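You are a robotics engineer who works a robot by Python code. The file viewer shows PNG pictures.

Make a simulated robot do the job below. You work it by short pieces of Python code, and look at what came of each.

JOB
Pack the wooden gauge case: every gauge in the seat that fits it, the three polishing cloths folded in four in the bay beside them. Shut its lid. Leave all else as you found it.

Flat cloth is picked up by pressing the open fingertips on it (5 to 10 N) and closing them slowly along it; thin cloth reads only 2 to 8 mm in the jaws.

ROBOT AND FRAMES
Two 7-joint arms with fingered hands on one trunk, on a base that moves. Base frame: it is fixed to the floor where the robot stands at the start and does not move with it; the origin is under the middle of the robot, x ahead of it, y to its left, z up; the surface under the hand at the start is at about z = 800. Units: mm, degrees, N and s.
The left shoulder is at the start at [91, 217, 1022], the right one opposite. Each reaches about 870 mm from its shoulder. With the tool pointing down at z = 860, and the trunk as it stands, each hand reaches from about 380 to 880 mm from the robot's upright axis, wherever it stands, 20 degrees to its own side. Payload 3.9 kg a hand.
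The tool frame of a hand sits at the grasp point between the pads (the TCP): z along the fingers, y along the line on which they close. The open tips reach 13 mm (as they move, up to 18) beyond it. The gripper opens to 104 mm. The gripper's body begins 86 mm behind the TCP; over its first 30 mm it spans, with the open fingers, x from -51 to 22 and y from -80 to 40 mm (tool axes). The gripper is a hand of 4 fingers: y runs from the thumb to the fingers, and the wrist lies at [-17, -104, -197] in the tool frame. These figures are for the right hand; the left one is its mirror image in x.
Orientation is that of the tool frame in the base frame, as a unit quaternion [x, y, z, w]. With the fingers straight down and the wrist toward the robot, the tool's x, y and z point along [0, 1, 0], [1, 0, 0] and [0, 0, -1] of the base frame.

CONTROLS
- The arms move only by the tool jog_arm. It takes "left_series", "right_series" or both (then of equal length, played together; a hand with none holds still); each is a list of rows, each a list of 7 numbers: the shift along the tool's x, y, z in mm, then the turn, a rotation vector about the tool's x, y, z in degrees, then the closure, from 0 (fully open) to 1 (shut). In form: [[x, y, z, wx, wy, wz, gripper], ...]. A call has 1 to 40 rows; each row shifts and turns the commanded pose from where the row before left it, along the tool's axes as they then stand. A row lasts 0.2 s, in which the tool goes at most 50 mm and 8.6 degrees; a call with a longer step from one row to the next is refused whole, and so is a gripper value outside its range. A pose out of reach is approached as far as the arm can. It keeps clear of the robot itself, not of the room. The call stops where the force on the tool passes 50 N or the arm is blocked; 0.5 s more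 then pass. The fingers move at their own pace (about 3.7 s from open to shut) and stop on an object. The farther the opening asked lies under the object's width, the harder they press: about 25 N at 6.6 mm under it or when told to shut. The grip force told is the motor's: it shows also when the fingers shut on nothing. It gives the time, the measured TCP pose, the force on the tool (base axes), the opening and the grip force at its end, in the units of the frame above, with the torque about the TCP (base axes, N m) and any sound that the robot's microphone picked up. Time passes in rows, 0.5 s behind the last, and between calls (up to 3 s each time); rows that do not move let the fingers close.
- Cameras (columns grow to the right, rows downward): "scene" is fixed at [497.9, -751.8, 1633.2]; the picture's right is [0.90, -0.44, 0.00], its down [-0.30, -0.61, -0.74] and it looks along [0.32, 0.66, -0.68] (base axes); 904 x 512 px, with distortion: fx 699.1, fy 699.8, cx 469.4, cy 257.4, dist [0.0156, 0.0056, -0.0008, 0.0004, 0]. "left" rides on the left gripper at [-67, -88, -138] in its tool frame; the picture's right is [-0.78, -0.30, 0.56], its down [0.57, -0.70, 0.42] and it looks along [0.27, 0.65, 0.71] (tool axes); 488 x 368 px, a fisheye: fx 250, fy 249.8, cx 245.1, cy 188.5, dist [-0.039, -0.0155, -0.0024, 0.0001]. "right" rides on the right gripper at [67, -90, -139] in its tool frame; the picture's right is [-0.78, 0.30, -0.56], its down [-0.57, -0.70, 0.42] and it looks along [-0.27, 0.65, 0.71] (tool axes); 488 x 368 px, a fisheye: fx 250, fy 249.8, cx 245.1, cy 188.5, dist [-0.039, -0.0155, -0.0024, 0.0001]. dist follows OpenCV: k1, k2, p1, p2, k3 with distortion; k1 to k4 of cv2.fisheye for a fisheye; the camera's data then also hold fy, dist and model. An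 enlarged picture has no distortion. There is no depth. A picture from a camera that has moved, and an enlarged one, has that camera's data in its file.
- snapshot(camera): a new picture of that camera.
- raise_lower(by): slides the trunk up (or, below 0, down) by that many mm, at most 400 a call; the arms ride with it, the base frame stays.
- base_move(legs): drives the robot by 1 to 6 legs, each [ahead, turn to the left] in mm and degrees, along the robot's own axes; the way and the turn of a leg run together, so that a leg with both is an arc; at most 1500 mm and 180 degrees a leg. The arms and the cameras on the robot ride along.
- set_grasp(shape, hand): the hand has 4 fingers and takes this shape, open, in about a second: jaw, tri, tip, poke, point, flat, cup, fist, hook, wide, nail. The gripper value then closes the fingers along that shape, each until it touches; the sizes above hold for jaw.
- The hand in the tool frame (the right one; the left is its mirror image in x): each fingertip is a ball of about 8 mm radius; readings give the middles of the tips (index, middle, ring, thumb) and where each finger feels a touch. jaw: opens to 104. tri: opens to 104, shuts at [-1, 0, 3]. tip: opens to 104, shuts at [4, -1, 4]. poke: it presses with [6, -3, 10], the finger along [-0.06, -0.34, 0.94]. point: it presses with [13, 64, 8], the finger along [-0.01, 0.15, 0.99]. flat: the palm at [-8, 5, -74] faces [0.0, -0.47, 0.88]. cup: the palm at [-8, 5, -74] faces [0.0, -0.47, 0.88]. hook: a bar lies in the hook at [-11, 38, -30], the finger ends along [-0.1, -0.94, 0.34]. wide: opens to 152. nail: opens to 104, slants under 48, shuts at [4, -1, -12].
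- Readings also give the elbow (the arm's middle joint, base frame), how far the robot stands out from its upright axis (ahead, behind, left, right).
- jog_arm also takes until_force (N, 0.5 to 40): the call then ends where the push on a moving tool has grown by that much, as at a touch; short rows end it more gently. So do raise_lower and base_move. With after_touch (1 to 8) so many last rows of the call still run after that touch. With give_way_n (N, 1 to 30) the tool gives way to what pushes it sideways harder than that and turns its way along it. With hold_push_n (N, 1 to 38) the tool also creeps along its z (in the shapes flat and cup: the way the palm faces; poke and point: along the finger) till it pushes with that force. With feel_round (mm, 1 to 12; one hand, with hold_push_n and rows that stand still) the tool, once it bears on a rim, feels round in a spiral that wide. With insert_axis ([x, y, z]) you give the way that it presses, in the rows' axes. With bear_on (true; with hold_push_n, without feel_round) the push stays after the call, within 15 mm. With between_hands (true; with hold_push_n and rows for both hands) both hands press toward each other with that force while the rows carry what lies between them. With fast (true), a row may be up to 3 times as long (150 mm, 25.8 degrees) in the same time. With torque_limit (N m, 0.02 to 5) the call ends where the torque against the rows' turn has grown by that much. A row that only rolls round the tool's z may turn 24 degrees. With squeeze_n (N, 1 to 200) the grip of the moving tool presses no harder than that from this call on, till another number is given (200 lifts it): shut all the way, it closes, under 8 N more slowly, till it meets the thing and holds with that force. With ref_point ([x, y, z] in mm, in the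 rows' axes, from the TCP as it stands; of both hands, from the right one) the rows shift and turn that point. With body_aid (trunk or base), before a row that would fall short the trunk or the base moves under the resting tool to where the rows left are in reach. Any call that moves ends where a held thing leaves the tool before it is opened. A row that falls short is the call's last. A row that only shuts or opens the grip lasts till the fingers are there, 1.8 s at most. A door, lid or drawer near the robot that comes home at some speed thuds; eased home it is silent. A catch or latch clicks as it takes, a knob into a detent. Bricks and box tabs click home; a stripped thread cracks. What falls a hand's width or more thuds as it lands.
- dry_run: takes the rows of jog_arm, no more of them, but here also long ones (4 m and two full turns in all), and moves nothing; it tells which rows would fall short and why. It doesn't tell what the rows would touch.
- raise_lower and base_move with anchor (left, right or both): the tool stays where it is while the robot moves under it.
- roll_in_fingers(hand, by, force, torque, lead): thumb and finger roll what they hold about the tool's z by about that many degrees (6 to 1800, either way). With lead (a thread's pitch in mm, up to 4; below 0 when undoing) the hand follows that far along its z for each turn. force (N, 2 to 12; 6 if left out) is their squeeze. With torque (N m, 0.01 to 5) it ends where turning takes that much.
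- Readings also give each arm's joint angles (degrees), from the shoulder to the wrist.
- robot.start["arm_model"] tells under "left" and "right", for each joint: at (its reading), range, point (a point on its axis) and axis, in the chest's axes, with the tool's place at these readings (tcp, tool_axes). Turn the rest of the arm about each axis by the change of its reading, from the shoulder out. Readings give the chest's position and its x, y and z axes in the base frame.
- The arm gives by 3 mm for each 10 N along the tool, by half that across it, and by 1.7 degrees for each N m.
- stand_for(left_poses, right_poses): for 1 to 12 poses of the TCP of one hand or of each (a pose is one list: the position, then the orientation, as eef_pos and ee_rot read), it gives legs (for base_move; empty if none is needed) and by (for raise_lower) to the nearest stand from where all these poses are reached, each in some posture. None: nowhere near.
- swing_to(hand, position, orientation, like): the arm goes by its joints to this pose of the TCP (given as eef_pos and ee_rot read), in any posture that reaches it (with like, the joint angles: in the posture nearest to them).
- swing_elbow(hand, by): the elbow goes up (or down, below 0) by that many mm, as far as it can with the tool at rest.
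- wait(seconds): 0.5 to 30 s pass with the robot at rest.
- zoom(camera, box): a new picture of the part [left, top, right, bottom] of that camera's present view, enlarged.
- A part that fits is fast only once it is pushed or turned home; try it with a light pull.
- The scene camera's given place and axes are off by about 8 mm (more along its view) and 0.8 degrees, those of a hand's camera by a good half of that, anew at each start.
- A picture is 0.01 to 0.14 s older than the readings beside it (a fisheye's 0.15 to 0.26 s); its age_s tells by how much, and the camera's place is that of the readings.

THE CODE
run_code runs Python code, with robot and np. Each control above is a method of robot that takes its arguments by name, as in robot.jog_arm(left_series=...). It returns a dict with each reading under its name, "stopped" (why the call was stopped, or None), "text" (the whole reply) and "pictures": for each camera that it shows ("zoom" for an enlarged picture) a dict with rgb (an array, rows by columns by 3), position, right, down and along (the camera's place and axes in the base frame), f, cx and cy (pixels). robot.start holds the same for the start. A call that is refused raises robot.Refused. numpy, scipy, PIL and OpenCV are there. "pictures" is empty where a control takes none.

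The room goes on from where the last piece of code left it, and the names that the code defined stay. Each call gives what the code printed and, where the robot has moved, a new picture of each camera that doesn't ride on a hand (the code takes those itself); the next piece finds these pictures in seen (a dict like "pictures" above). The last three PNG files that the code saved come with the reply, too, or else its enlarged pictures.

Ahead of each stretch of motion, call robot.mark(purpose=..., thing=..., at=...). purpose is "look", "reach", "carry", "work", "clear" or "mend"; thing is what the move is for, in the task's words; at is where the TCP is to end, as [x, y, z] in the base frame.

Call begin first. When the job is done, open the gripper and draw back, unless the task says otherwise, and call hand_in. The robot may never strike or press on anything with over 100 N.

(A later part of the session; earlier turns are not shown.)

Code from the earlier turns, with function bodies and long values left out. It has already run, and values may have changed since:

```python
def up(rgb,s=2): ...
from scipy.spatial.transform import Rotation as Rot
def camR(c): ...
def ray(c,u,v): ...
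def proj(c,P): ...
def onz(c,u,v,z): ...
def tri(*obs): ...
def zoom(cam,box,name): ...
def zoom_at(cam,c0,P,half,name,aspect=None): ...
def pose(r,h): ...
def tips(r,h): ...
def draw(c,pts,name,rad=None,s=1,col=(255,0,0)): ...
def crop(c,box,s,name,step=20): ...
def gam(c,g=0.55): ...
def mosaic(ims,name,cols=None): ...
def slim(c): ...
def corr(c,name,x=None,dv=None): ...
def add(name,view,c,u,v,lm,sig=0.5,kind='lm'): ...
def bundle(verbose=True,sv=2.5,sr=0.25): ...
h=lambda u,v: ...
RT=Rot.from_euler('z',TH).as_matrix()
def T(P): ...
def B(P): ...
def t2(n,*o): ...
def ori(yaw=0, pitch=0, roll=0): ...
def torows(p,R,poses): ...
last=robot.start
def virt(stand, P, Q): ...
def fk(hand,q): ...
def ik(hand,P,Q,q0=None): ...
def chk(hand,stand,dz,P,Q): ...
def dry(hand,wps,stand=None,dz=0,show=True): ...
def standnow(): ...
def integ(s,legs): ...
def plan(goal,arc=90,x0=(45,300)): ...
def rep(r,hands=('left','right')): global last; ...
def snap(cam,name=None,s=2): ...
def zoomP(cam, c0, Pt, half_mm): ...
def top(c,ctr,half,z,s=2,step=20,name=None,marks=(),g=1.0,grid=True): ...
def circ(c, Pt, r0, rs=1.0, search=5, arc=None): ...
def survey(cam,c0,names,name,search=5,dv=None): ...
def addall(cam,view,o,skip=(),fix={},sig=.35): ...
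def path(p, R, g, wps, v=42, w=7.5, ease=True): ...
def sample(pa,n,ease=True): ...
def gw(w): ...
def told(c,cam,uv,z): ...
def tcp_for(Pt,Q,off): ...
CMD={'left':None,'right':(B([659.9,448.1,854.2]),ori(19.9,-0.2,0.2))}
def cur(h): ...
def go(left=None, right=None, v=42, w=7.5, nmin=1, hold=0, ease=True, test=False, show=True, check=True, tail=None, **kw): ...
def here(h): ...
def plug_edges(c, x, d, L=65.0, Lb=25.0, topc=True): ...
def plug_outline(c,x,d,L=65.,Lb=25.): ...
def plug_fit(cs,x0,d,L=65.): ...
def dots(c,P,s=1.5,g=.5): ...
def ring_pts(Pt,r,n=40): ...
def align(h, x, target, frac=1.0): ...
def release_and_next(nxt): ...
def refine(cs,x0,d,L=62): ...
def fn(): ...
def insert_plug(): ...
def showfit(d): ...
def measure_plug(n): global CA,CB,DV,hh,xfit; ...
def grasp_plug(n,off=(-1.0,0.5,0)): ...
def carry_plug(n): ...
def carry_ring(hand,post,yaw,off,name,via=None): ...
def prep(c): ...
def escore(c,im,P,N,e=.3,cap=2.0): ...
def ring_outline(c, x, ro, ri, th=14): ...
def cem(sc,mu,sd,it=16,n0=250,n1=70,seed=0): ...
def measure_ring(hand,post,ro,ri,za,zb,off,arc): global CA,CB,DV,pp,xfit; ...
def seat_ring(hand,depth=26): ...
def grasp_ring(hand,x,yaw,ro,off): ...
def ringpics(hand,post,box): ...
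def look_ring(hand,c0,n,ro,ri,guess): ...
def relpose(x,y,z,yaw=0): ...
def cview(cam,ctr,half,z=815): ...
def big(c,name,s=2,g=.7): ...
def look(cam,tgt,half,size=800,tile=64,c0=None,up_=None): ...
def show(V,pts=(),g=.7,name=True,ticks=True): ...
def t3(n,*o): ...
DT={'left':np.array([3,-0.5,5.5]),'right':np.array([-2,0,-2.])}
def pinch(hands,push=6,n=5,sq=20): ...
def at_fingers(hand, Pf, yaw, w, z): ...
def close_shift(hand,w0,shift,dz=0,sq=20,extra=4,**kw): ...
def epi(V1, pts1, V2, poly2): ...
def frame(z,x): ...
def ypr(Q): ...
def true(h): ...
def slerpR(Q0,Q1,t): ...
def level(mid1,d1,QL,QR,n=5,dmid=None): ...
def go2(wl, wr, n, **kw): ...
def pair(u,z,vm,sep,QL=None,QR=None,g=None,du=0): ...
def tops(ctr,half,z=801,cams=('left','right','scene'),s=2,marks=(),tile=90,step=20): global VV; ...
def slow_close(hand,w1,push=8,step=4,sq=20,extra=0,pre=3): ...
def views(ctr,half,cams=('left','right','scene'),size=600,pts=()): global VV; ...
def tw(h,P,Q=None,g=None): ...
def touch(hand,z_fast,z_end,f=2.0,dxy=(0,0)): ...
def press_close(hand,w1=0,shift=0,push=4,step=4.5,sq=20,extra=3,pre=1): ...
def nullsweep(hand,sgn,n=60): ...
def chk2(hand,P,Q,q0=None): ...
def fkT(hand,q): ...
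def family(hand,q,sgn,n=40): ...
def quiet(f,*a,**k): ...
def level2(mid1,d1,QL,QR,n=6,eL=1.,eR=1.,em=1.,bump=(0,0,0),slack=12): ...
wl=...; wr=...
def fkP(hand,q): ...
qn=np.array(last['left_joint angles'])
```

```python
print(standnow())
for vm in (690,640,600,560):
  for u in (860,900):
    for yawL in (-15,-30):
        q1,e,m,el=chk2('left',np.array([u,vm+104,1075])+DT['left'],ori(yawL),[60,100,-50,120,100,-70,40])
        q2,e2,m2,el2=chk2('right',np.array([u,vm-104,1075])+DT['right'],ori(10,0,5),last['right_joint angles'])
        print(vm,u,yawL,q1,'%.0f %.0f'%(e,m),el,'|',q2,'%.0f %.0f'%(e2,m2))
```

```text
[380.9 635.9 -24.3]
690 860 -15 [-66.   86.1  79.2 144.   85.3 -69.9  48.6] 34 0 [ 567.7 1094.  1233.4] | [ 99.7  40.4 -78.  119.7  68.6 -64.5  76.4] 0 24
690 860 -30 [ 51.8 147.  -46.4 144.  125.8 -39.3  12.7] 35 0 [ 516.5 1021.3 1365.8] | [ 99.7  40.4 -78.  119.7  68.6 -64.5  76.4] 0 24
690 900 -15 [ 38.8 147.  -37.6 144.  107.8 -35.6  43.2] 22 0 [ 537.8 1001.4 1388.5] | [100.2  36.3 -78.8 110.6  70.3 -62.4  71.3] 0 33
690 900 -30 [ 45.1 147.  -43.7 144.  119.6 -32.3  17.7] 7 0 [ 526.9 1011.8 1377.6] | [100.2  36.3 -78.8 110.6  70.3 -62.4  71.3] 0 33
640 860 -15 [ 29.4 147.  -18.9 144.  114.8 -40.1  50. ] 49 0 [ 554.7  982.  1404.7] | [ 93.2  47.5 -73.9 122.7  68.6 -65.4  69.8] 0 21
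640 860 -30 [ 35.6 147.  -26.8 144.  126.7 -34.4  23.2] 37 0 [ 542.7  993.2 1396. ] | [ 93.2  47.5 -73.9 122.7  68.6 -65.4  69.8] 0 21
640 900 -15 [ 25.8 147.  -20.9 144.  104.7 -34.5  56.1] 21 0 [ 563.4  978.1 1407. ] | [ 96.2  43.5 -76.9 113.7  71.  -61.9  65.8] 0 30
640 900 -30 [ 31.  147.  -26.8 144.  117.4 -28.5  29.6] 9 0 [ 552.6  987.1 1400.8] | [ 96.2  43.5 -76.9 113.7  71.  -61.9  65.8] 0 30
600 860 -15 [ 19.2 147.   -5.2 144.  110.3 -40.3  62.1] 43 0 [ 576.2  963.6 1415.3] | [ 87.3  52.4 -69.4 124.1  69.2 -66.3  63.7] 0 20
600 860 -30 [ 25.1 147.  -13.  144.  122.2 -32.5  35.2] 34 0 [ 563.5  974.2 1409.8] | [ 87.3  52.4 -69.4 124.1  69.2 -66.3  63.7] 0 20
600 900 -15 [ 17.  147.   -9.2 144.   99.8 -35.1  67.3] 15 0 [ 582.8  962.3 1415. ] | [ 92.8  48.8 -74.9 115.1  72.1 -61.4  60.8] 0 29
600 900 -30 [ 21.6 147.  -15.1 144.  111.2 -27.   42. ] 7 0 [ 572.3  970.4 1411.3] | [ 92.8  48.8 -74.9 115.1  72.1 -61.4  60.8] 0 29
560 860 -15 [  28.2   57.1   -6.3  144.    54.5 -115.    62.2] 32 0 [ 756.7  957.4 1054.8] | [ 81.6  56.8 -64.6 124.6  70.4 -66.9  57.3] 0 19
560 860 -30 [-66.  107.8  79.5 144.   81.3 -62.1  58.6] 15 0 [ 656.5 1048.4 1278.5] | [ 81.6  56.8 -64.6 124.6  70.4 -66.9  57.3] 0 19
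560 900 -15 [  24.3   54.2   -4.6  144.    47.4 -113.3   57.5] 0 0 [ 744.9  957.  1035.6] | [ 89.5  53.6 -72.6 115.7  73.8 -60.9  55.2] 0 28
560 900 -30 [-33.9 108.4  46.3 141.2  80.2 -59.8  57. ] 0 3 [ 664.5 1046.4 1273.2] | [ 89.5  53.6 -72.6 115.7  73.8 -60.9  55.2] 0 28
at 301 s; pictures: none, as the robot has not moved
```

```python
hd=np.radians(standnow()[2]);fw=np.array([np.cos(hd),np.sin(hd),0])
def jpath(mid,sep,QL,QR,q0,n=8,slack=10):
    qn=np.array(last['left_joint angles']);PL=np.array(mid)+[0,sep/2,0];PR=np.array(mid)-[0,sep/2,0]
    q1,e,m,el=chk2('left',PL+DT['left'],QL,q0);print(q1,'%.0f %.0f'%(e,m))
    e0=here('left')-fkP('left',qn)[0];wl=[];wr=[];d0=true('right')-true('left');L0_=np.linalg.norm(d0);QR0=cur('right')[1]
    for k in range(1,n+1):
        t=k/n;P_,R_=fkP('left',qn+(q1-qn)*t);P_=P_+e0*(1-t)
        d=(1-t)*d0/L0_+t*np.array([0,-1,0]);d*=((1-t)*L0_+t*sep-slack*np.sin(np.pi*t))/np.linalg.norm(d)
        wl.append((P_,R_,None));wr.append((P_-DT['left']+d+DT['right'],slerpR(QR0,QR,t),None))
    return wl,wr
for back in (100,):
  for vm in (650,690):
    for q0 in ([60,100,-50,120,100,-70,40],[0,110,10,130,90,-60,50]):
        wl,wr=jpath(np.array([870,vm,1075])+back*fw,208,ori(-18),ori(12,0,5),q0)
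        for a_,b_ in zip(wl,wr): print('    ',a_[0],ypr(a_[1]),b_[0])
        go2(wl,wr,20,test=True)
```

```text
[ 20.6 121.1 -14.7 136.3  83.6 -51.1  61.4] 0 8
     [906.1 606.7 980.2] [ -1.4  -9.9 -64.8] [ 949.1  559.2 1175.4]
     [893.5 595.9 994.8] [-11.1  -8.2 -60.6] [ 933.   515.5 1175.2]
     [ 885.1  596.5 1003.1] [-18.8  -7.3 -53.7] [ 919.1  481.  1161.2]
     [ 884.4  607.2 1008.3] [-23.9  -7.3 -44.7] [ 911.2  458.6 1135.9]
     [ 893.3  626.2 1014.4] [-26.2  -7.4 -34.2] [ 911.5  451.1 1106.2]
     [ 911.5  651.3 1025.8] [-25.7  -6.8 -22.8] [ 921.   458.6 1081.3]
     [ 936.4  680.6 1046.1] [-22.7  -4.6 -11.1] [ 938.1  477.9 1068.9]
     [ 964.1  712.3 1078. ] [-18.  -0.   0.] [ 959.1  504.8 1073. ]
['every row is in reach']
[-25.1 107.6  33.9 133.   77.4 -62.3  59.3] 0 11
     [899.2 597.5 981.3] [ -3.2 -10.7 -66.2] [ 942.2  550.  1176.4]
     [880.5 581.4 996.6] [-14.4  -9.  -62.8] [ 919.9  501.  1177. ]
     [ 867.9  579.6 1004.7] [-23.2  -8.1 -56.2] [ 902.   464.  1162.7]
     [ 866.3  590.  1008.6] [-28.8  -7.9 -46.9] [ 893.   441.3 1136.2]
     [ 877.5  610.3 1013. ] [-31.   -8.  -35.8] [ 895.7  435.2 1104.8]
     [ 900.6  638.4 1023.3] [-29.6  -7.4 -23.6] [ 910.1  445.7 1078.9]
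     [ 931.6  672.7 1044.2] [-25.   -5.  -11.2] [ 933.2  470.  1067. ]
     [ 964.1  712.3 1078. ] [-18.  -0.  -0.] [ 959.1  504.8 1073. ]
['every row is in reach']
[ 40.4 126.8 -37.5 138.2  87.2 -46.1  54.4] 0 6
     [908.7 612.5 978.2] [ -0.7  -9.1 -63.7] [ 951.6  565.  1173.3]
     [899.7 607.1 991.8] [ -9.8  -6.7 -58.6] [ 939.1  526.7 1172.2]
     [ 894.7  612.7 1000.7] [-17.   -5.4 -51.3] [ 928.8  497.1 1158.8]
     [ 896.4  627.9 1007.7] [-22.   -4.9 -42.3] [ 923.2  479.3 1135.3]
     [ 905.7  651.3 1016. ] [-24.5  -4.8 -32.1] [ 923.9  476.3 1107.8]
     [ 921.8  681.1 1029. ] [-24.4  -4.5 -21.3] [ 931.3  488.4 1084.5]
     [ 942.3  715.3 1049.2] [-22.1  -3.1 -10.4] [ 944.   512.6 1071.9]
     [ 964.1  752.3 1078. ] [-18.  -0.  -0.] [ 959.1  544.8 1073. ]
['every row is in reach']
[-25.8  96.7  36.6 133.6  75.6 -68.2  51.2] 0 10
     [898.3 597.5 983.4] [ -3.7 -10.2 -66.6] [ 941.3  550.  1178.6]
     [ 879.2  582.8 1001. ] [-15.3  -7.9 -63.3] [ 918.7  502.4 1181.4]
     [ 867.2  583.6 1010.6] [-24.4  -6.1 -56.6] [ 901.2  468.1 1168.7]
     [ 866.8  597.7 1015.1] [-30.4  -5.3 -47.1] [ 893.6  449.  1142.7]
     [ 879.7  622.9 1019.4] [-32.7  -5.3 -35.7] [ 897.9  447.8 1111.3]
     [ 904.1  657.7 1029. ] [-31.2  -5.  -23.5] [ 913.6  465.  1084.6]
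     [ 934.6  701.1 1048. ] [-26.1  -3.5 -11.2] [ 936.3  498.4 1070.8]
     [ 964.1  752.3 1078. ] [-18.  -0.  -0.] [ 959.1  544.8 1073. ]
['every row is in reach']
at 301 s; pictures: scene
```

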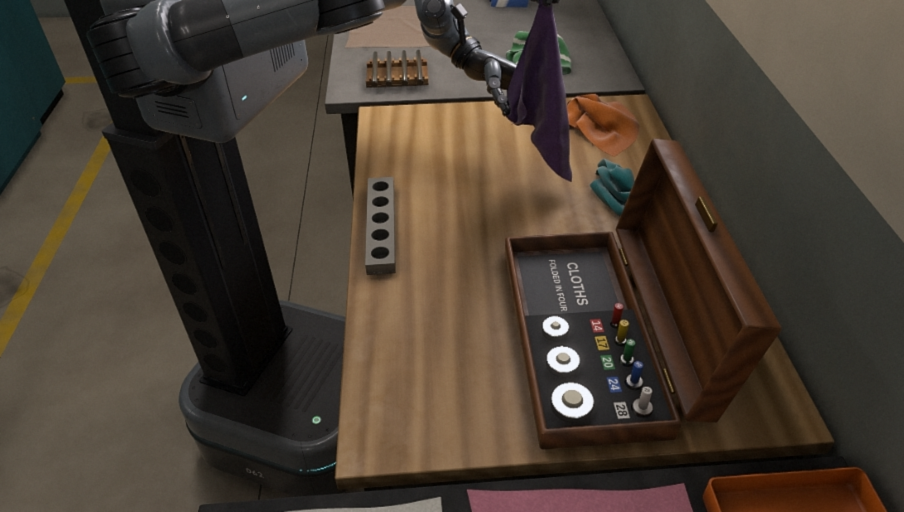

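```python
robot.mark(purpose='carry',thing='purple cloth, to spread it over the free part of the table',at=B([870,650,1075]).tolist())
rep(robot.base_move(legs=[[-100,0]]));CMD['left']=CMD['right']=None
print(standnow())
wl,wr=jpath(np.array([870,650,1075]),208,ori(-18),ori(12,0,5),[60,100,-50,120,100,-70,40])
go2(wl,wr,20)
print(last['left_joint angles'],last['right_joint angles'])
views([870,650,960],170,size=600)
```

```text
t=302.8 stopped: None
  left T [826.6 670.2 957.3] ypr [ 10.3 -12.2 -65.8] F [ 0.6  0.2 -0.4] w 0.0 gf 19.9 {}
  right T [ 872.4  652.1 1162. ] ypr [-24.4  42.  -12.2] F [-1.2  0.3 -0.1] w 2.2 gf 20.3 {}
[285.6 675.5 -23.9]
[ 18.3 120.  -12.  136.   83.2 -51.9  61.4] 0 8
t=307.3 stopped: None
  left T [ 871.8  753.6 1078.1] ypr [-18.  -0.   0.] F [ 0.8 -0.4  0. ] w 0.0 gf 19.7 {}
  right T [ 867.7  545.7 1073.7] ypr [12.1  0.3  4.7] F [-0.   0.3  0.1] w 1.1 gf 19.8 {}
[8.0, 144.6, -8.2, 135.6, 96.9, -30.2, 61.2] [91.2, 38.2, -71.9, 99.0, 73.0, -62.0, 50.5]
at 308 s; pictures: scene, p105.png
```

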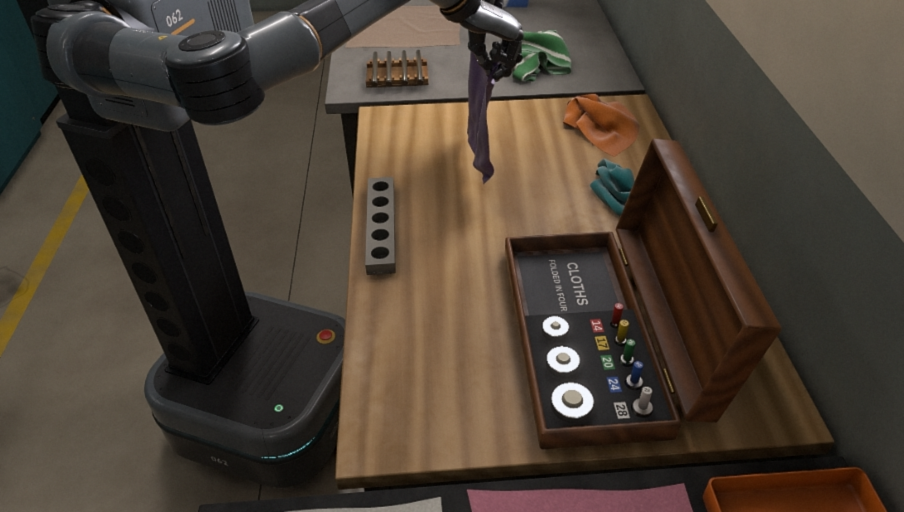

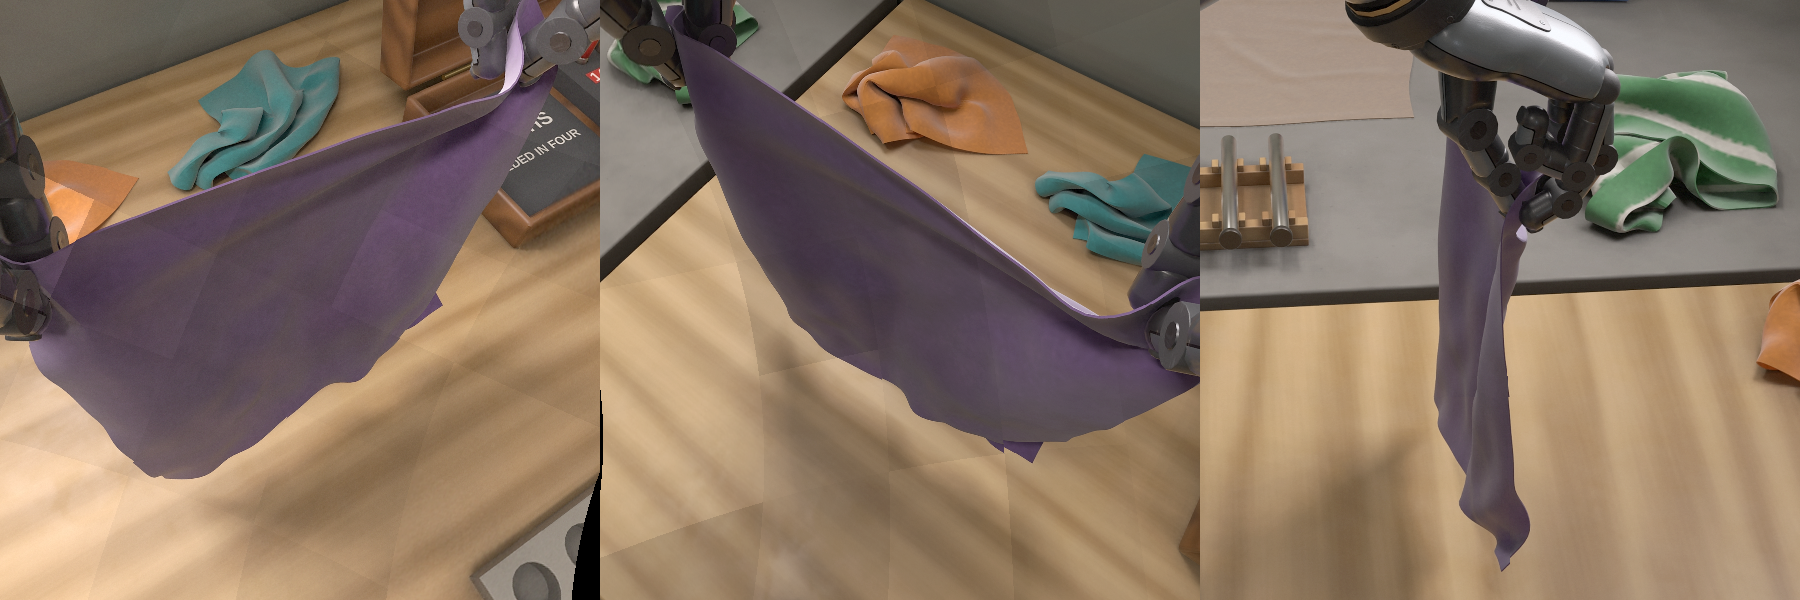

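```python
views([870,650,900],150,size=650)
W=[pair(872,1040,650,210),pair(900,1018,650,210),pair(945,990,650,210),pair(1020,915,650,210)]
go2([w[0] for w in W],[w[1] for w in W],14,test=True)
```

```text
['right hand would fall short: row 14 (row 14: the arm is stretched; short by 8.0 mm and 0.0 degrees; the last pose is in reach with the trunk moved by -50.0 mm; with body_aid the robot looks for a place from which the rows are in reach)']
at 313 s; pictures: scene, p106.png
```

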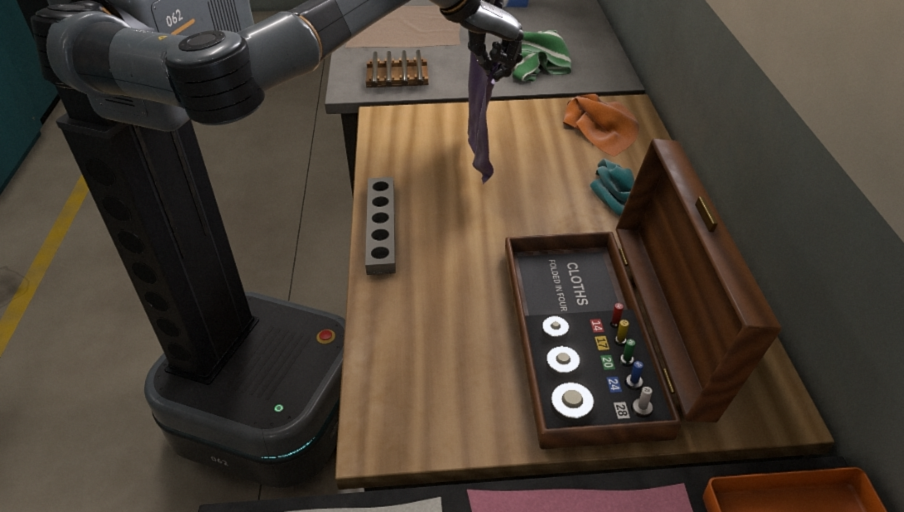

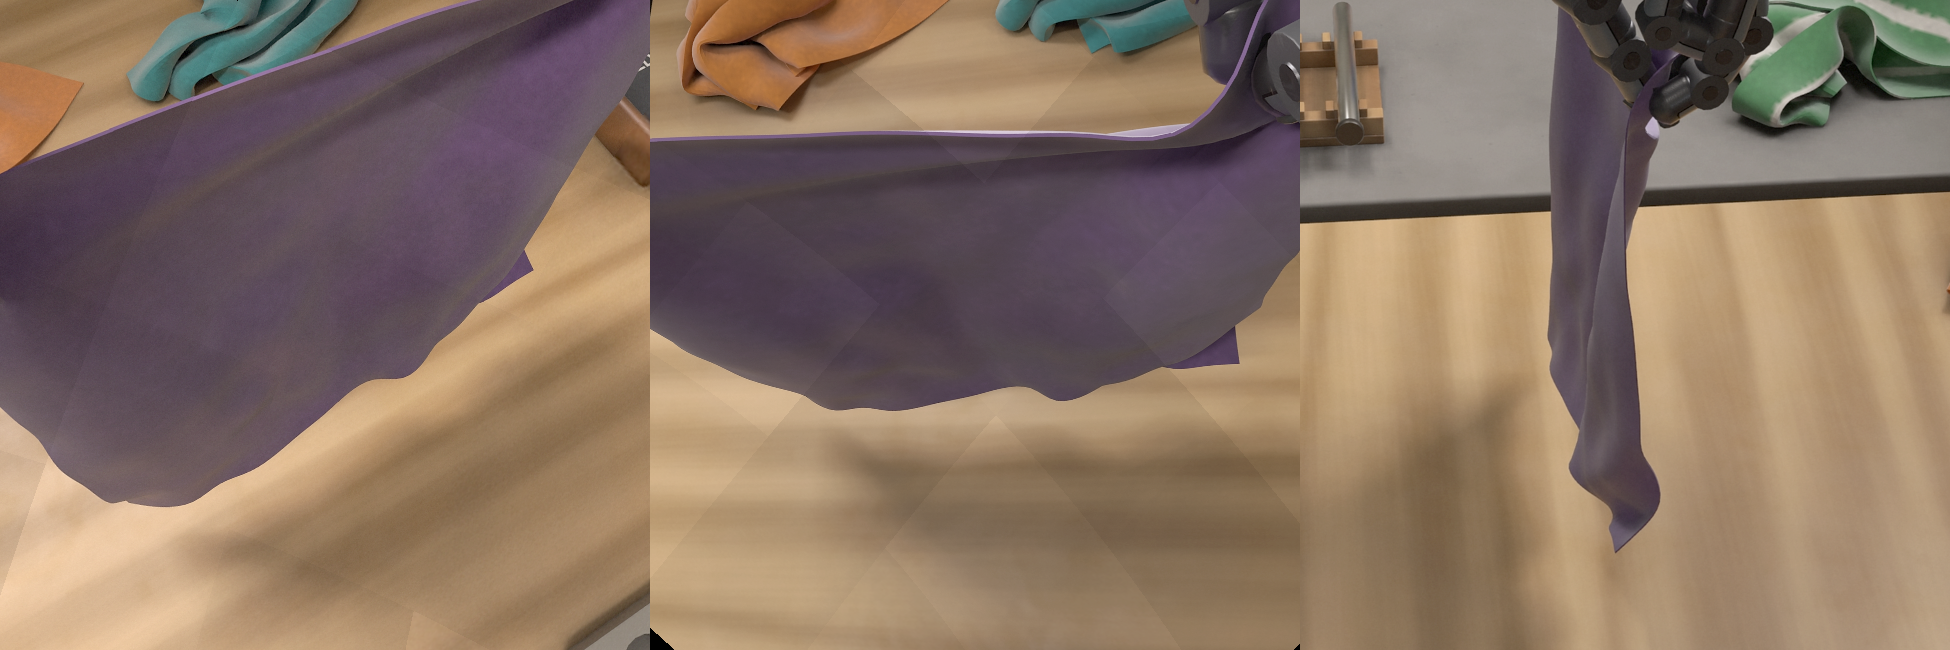

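```python
cR=t3('cR',(VV['left'],533,269),(VV['right'],589,363),(VV['scene'],316,552))
QL,QR=ori(-18),ori(12,0,5)
W=[pair(866,1042,650,211),pair(890,1018,650,211),pair(935,990,650,211),pair(1008,915,650,211,ori(-18,5),ori(10,10,5))]
ok=go2([w[0] for w in W],[w[1] for w in W],14,test=True)
W2=[pair(975,906,650,211),pair(930,882,650,211),pair(898,848,650,211),pair(882,820,650,211,ori(-15,20),ori(12,20))]
go2([w[0] for w in W+W2],[w[1] for w in W+W2],28,test=True)
```

```text
cR [854.4 529.5 860.2] [0.8 0.9 1.4]
['every row is in reach']
['every row is in reach']
at 314 s; pictures: scene
```

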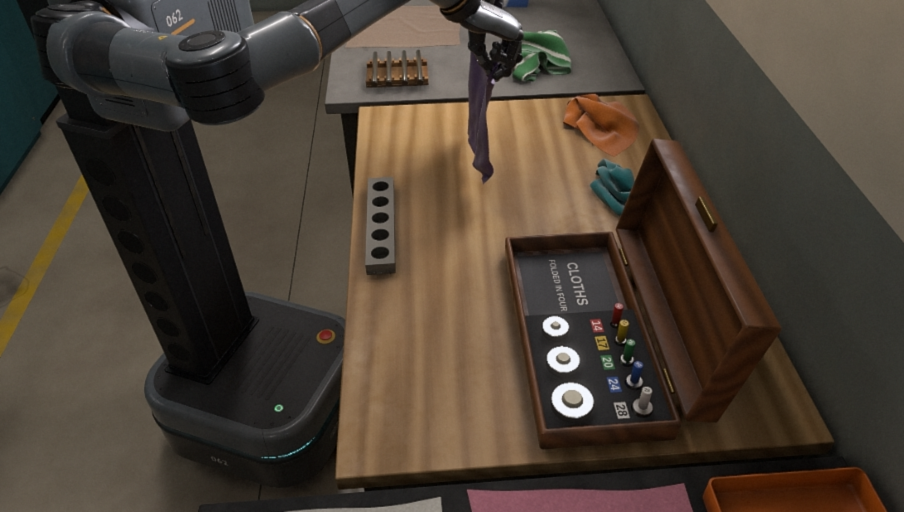

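```python
robot.mark(purpose='work',thing='fold the purple cloth in half: lay its lower half on the table',at=B([1008,650,915]).tolist())
W=[pair(868,1040,650,211),pair(892,1014,650,211),pair(937,984,650,211),pair(1008,911,650,211,ori(-18,5),ori(10,10,5))]
go2([w[0] for w in W],[w[1] for w in W],14)
tops([900,650],150)
```

```text
t=317.6 stopped: None
  left T [1009.3  754.7  914.3] ypr [-18.2   5.    0.1] F [ 0.5 -0.5  0.1] w 0.0 gf 19.8 {}
  right T [1005.7  544.6  910.2] ypr [10.3 10.1  5.1] F [-0.2  1.1  0. ] w 1.1 gf 20.3 {}
at 319 s; pictures: scene, p107.png
```

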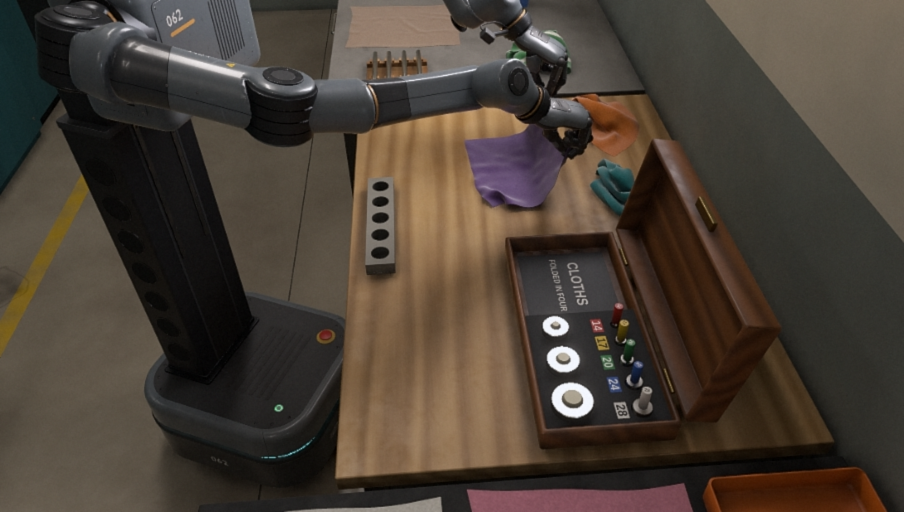

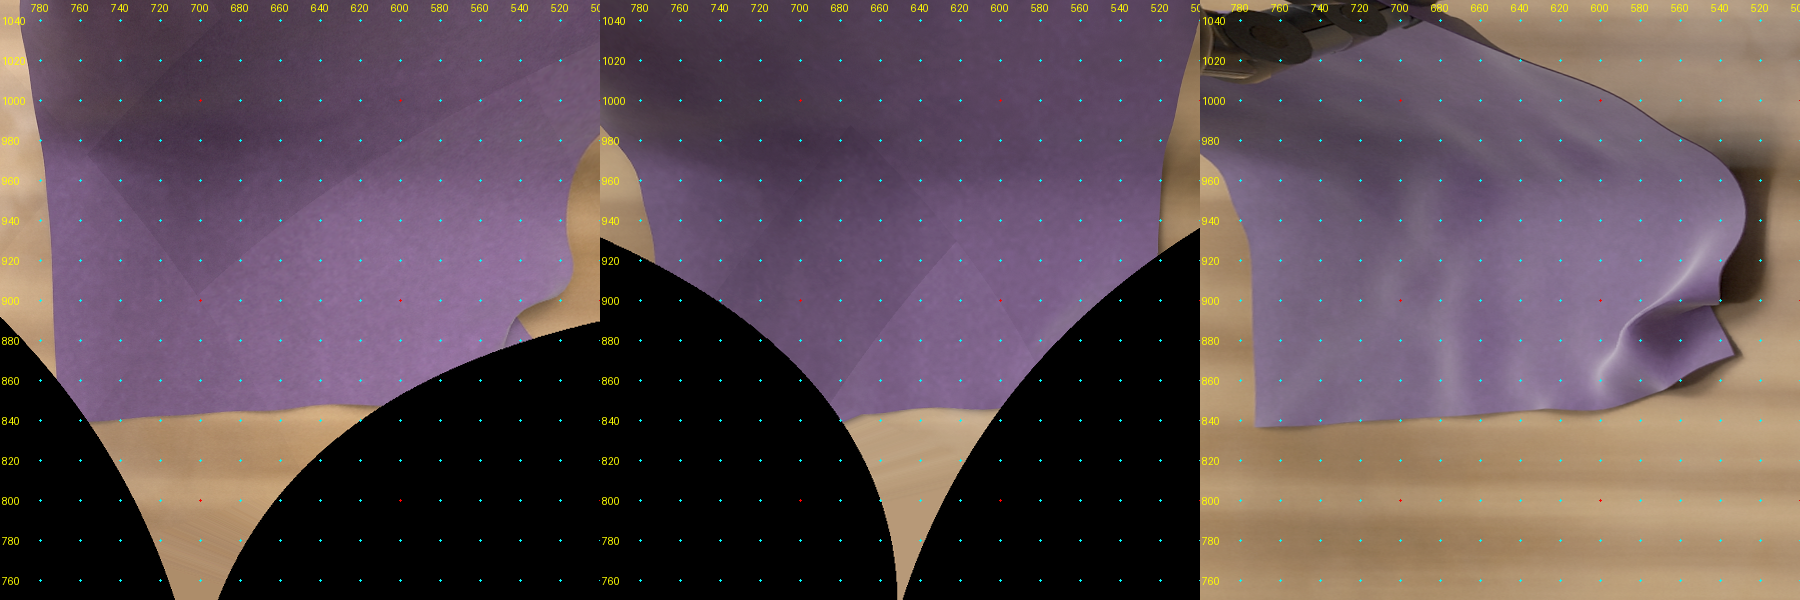

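```python
views([890,550,808],70,cams=('left','scene'),size=800)
```

```text
at 322 s; pictures: p108.png
```

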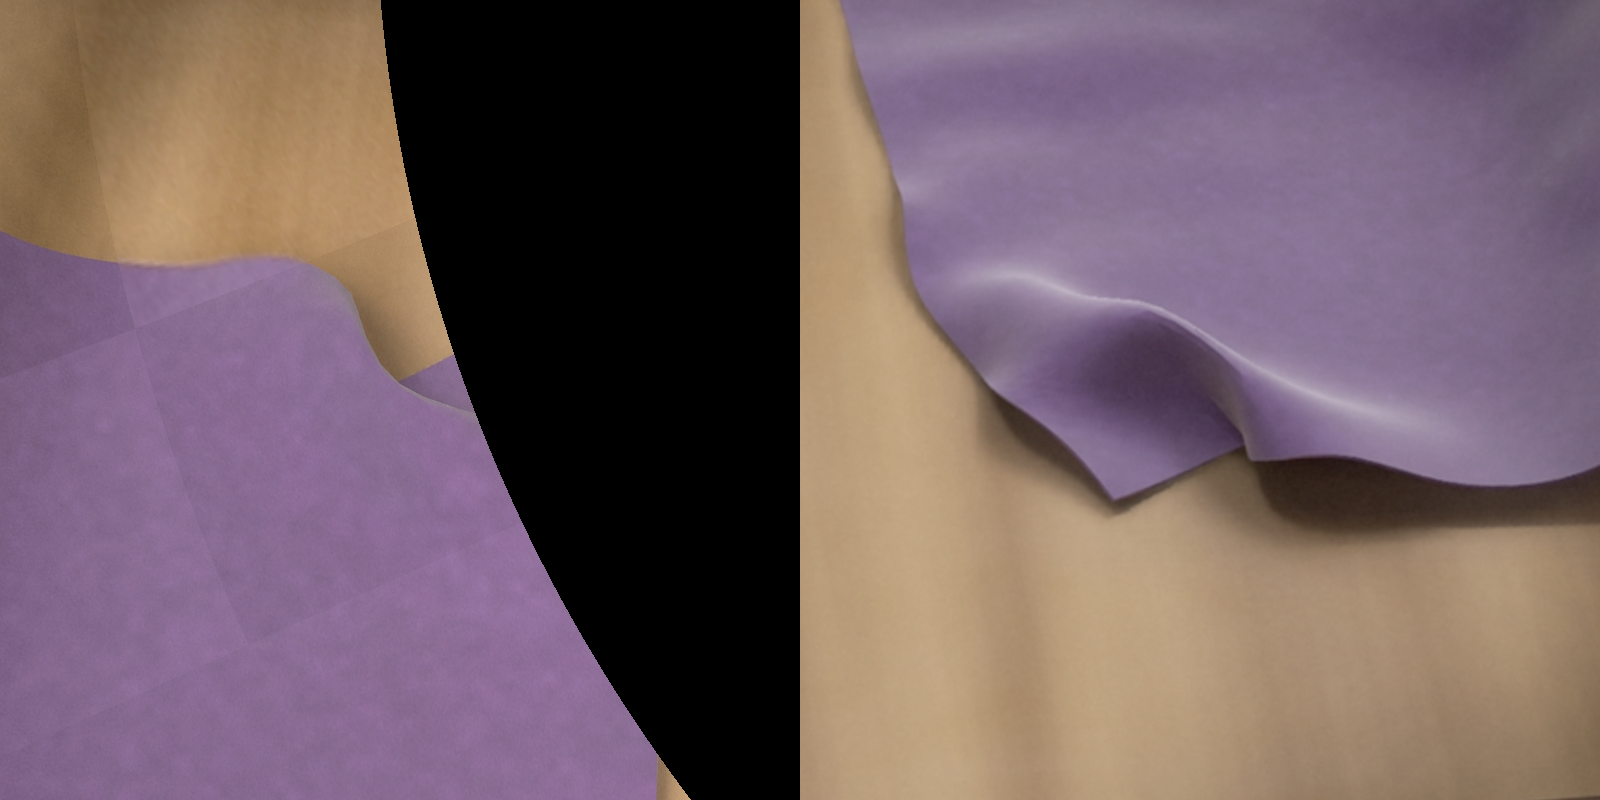

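```python
robot.mark(purpose='work',thing='fold the purple cloth in half: held corners onto the hem',at=B([864,651,820]).tolist())
W2=[pair(968,903,650,211,du=-4),pair(920,880,651,211,du=-10),pair(884,847,651,211,du=-16),pair(864,821,651,211,ori(-15,20),ori(12,20),du=-19)]
go2([w[0] for w in W2],[w[1] for w in W2],14)
tops([900,650],150)
```

```text
['left hand would fall short: row 14 (row 14: joint 1, 2 at its end (1 is at the shoulder); short by 4.0 mm and 2.0 degrees; another posture of the arm reaches the last pose; with body_aid the robot looks for a place from which the rows are in reach)']
Traceback (most recent call last):
  File "code122", line 4, in <module>
    go2([w[0] for w in W2],[w[1] for w in W2],14)
    ~~~^^^^^^^^^^^^^^^^^^^^^^^^^^^^^^^^^^^^^^^^^^
  File "code67", line 29, in go2
    raise RuntimeError('out of reach')
RuntimeError: out of reach
at 322 s; pictures: scene
```

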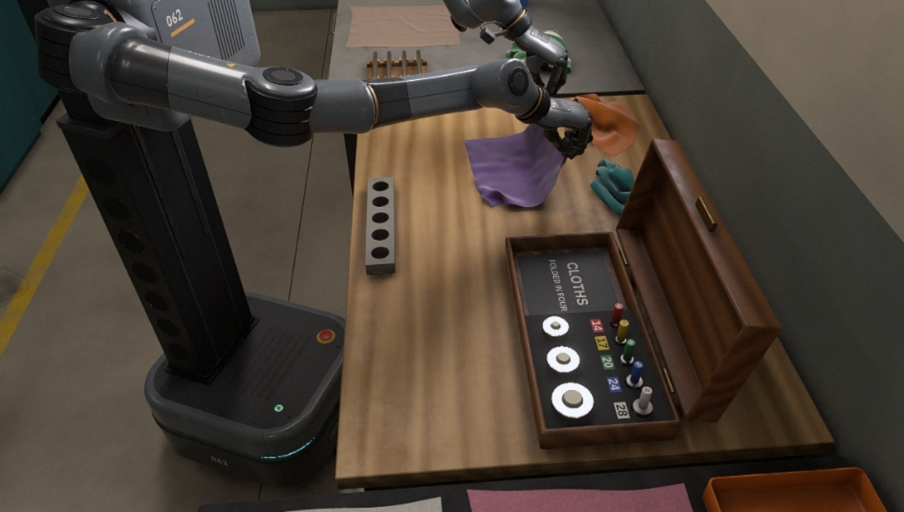

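```python
print(last['left_joint angles'],T(last['left_elbow']))
robot.mark(purpose='work',thing='fold the purple cloth in half: held corners onto the hem',at=B([864,651,820]).tolist())
rep(robot.swing_elbow(hand='left',by=-200),('left',));print(last['left_joint angles'],T(last['left_elbow']))
go2([w[0] for w in W2],[w[1] for w in W2],14)
print(last['left_joint angles'],T(last['left_elbow']))
tops([900,650],150)
```

```text
[-66.4, 140.4, 31.8, 99.8, 43.0, -16.8, 95.0] [ 662.2  975.3 1298. ]
t=322.2 stopped: None
  left T [1009.6  754.7  913.9] ypr [-18.2   5.    0.1] F [ 0.6 -0.5 -0.2] w 0.0 gf 20.2 {}
[-66.5, 140.4, 31.9, 99.7, 42.9, -16.8, 95.1] [ 662.2  975.3 1298. ]
['left hand would fall short: row 14 (row 14: joint 1, 2 at its end (1 is at the shoulder); short by 4.0 mm and 2.0 degrees; another posture of the arm reaches the last pose; with body_aid the robot looks for a place from which the rows are in reach)']
Traceback (most recent call last):
  File "code123", line 5, in <module>
    go2([w[0] for w in W2],[w[1] for w in W2],14)
    ~~~^^^^^^^^^^^^^^^^^^^^^^^^^^^^^^^^^^^^^^^^^^
  File "code67", line 29, in go2
    raise RuntimeError('out of reach')
RuntimeError: out of reach
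at 322 s; pictures: scene
```

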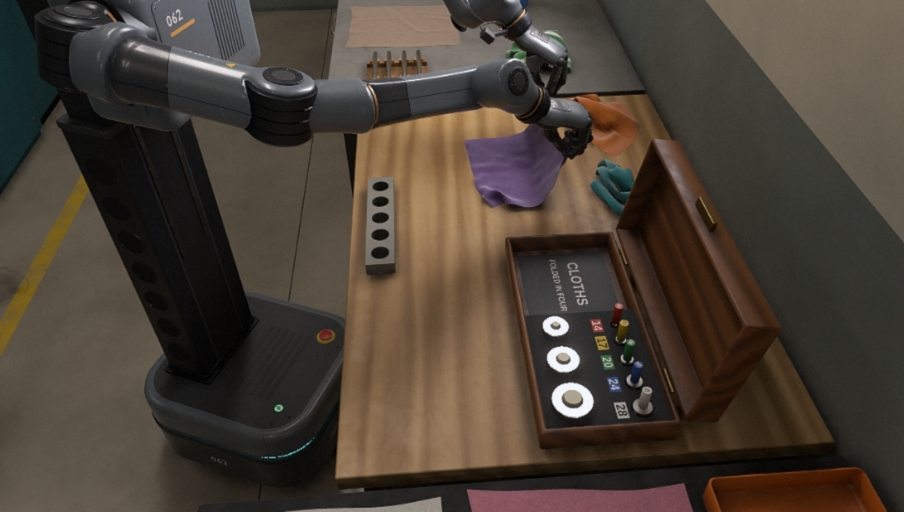

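```python
for QLs in [(-15,10,0),(-15,15,-10),(-25,15,-10),(-25,20,-15),(-15,20,-15),(-25,12,-15)]:
    QLe=ori(*QLs)
    W2=[pair(968,903,650,211,du=-4),pair(920,880,651,211,slerpR(cur('left')[1],QLe,.5),du=-10),pair(884,847,651,211,slerpR(cur('left')[1],QLe,.8),du=-16),pair(864,821,651,211,QLe,ori(12,20),du=-19)]
    W3=[pair(846,830,651,211,du=-19),pair(822,843,651,211,du=-19),pair(822,890,651,211,du=-19)]
    print(QLs,go2([w[0] for w in W2+W3],[w[1] for w in W2+W3],24,test=True))
```

```text
['every row is in reach']
(-15, 10, 0) True
['left hand would fall short: row 15 (row 15: joint 1, 7 at its end (1 is at the shoulder); short by 3.0 mm and 0.0 degrees; another posture of the arm reaches the last pose; with body_aid the robot looks for a place from which the rows are in reach)']
(-15, 15, -10) False
['left hand would fall short: row 14, 15 (row 14: joint 1, 7 at its end (1 is at the shoulder); short by 8.0 mm and 1.0 degrees; another posture of the arm reaches the last pose; with body_aid the robot looks for a place from which the rows are in reach)']
(-25, 15, -10) False
['left hand would fall short: row 12, 13, 14, 15 (row 12: joint 1, 7 at its end (1 is at the shoulder); short by 13.0 mm and 2.0 degrees; another posture of the arm reaches the last pose; with body_aid the robot looks for a place from which the rows are in reach)']
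(-25, 20, -15) False
['left hand would fall short: row 13, 14, 15 (row 13: joint 1, 7 at its end (1 is at the shoulder); short by 5.0 mm and 1.0 degrees; another posture of the arm reaches the last pose; with body_aid the robot looks for a place from which the rows are in reach)']
(-15, 20, -15) False
['left hand would fall short: row 12, 13, 14, 15 (row 12: joint 1, 7 at its end (1 is at the shoulder); short by 5.0 mm and 1.0 degrees; another posture of the arm reaches the last pose; with body_aid the robot looks for a place from which the rows are in reach)']
(-25, 12, -15) False
at 323 s; pictures: scene
```

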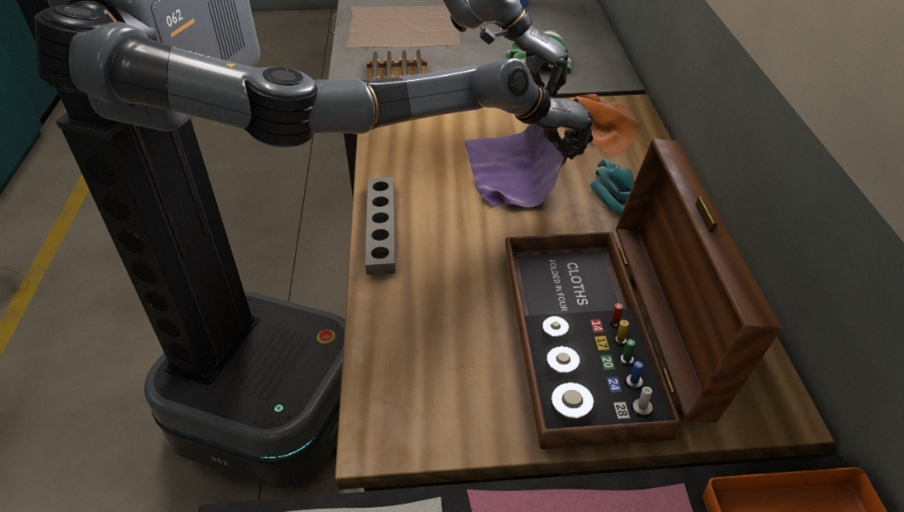

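```python
QLe=ori(-15,10,0)
W2=[pair(968,903,650,211,du=-4),pair(920,880,651,211,slerpR(cur('left')[1],QLe,.5),du=-10),pair(884,847,651,211,slerpR(cur('left')[1],QLe,.8),du=-16),pair(864,822,651,211,QLe,ori(12,20),du=-19)]
go2([w[0] for w in W2],[w[1] for w in W2],14)
print(last['left_joint angles'],T(last['left_elbow']))
tops([900,650],150)
```

```text
t=326.6 stopped: None
  left T [856.5 755.6 825.1] ypr [-14.9   9.9  -0.3] F [ 0.9 -1.5 -0.3] w 0.0 gf 20.0 {}
  right T [871.3 545.8 821.3] ypr [12.  20.1 -0.2] F [-0.5  1.9  0.5] w 1.1 gf 20.7 {}
[-67.3, 140.3, 16.2, 121.1, -10.4, -39.7, 148.4] [ 660.   983.2 1292. ]
at 329 s; pictures: scene, p109.png
```

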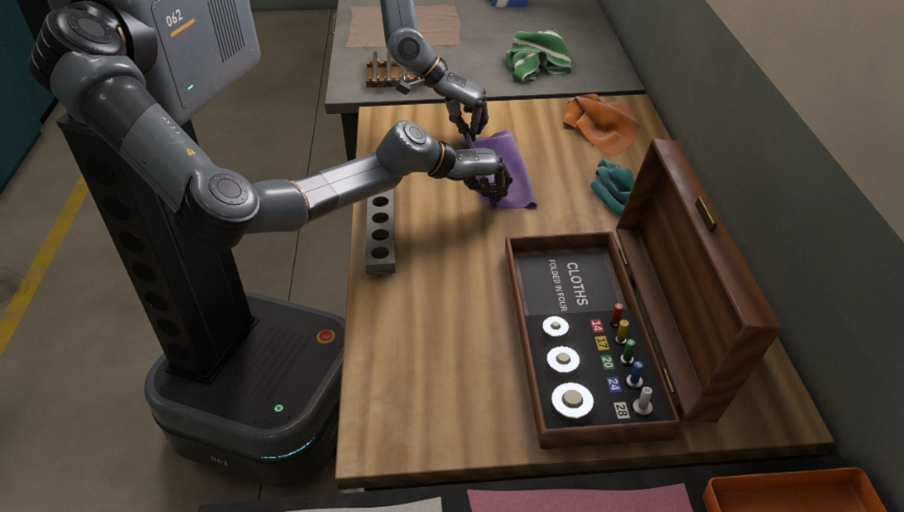

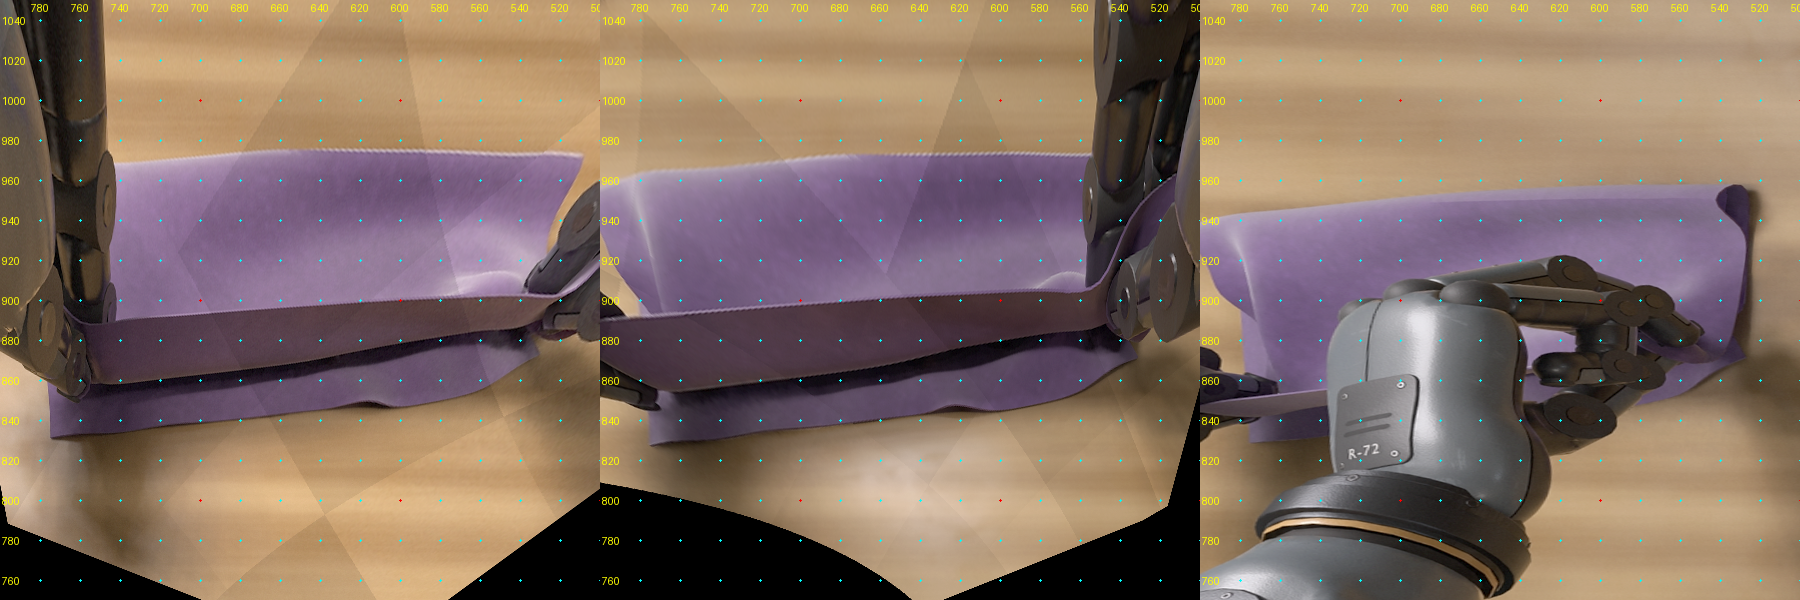

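```python
robot.mark(purpose='clear',thing='let go of the purple cloth, folded in half',at=B([825,651,900]).tolist())
W3=[pair(863,823,651,211,g=gw(22),du=-19)]
go2([w[0] for w in W3],[w[1] for w in W3],4)
W3=[pair(846,831,651,211,du=-19),pair(822,845,651,211,du=-19),pair(826,905,651,225,ori(-18,0),ori(8,8,10),g=gw(42),du=-10)]
go2([w[0] for w in W3],[w[1] for w in W3],10)
print(last['left_joint angles'],T(last['left_elbow']))
tops([900,650],150)
```

```text
t=330.9 stopped: None
  left T [855.6 755.2 825.6] ypr [-14.9   9.9  -0.3] F [ 0.4 -0.  -0.2] w 21.1 gf 0.1 {}
  right T [870.6 545.2 821.5] ypr [12.  20.1 -0.2] F [-0.3  0.4  0.4] w 21.1 gf 0.0 {}
t=333.3 stopped: None
  left T [823.5 762.6 907.8] ypr [-18.    0.2  -0.2] F [ 0.8 -0.  -0.3] w 41.1 gf 0.1 {}
  right T [828.9 538.8 903.5] ypr [ 8.1  8.4 10. ] F [-0.1  0.4 -0.2] w 41.4 gf 0.0 {}
[-23.9, 137.3, -11.9, 138.3, 17.4, -26.4, 121.5] [ 594.9 1007.2 1360.9]
at 333 s; pictures: scene, p110.png
```

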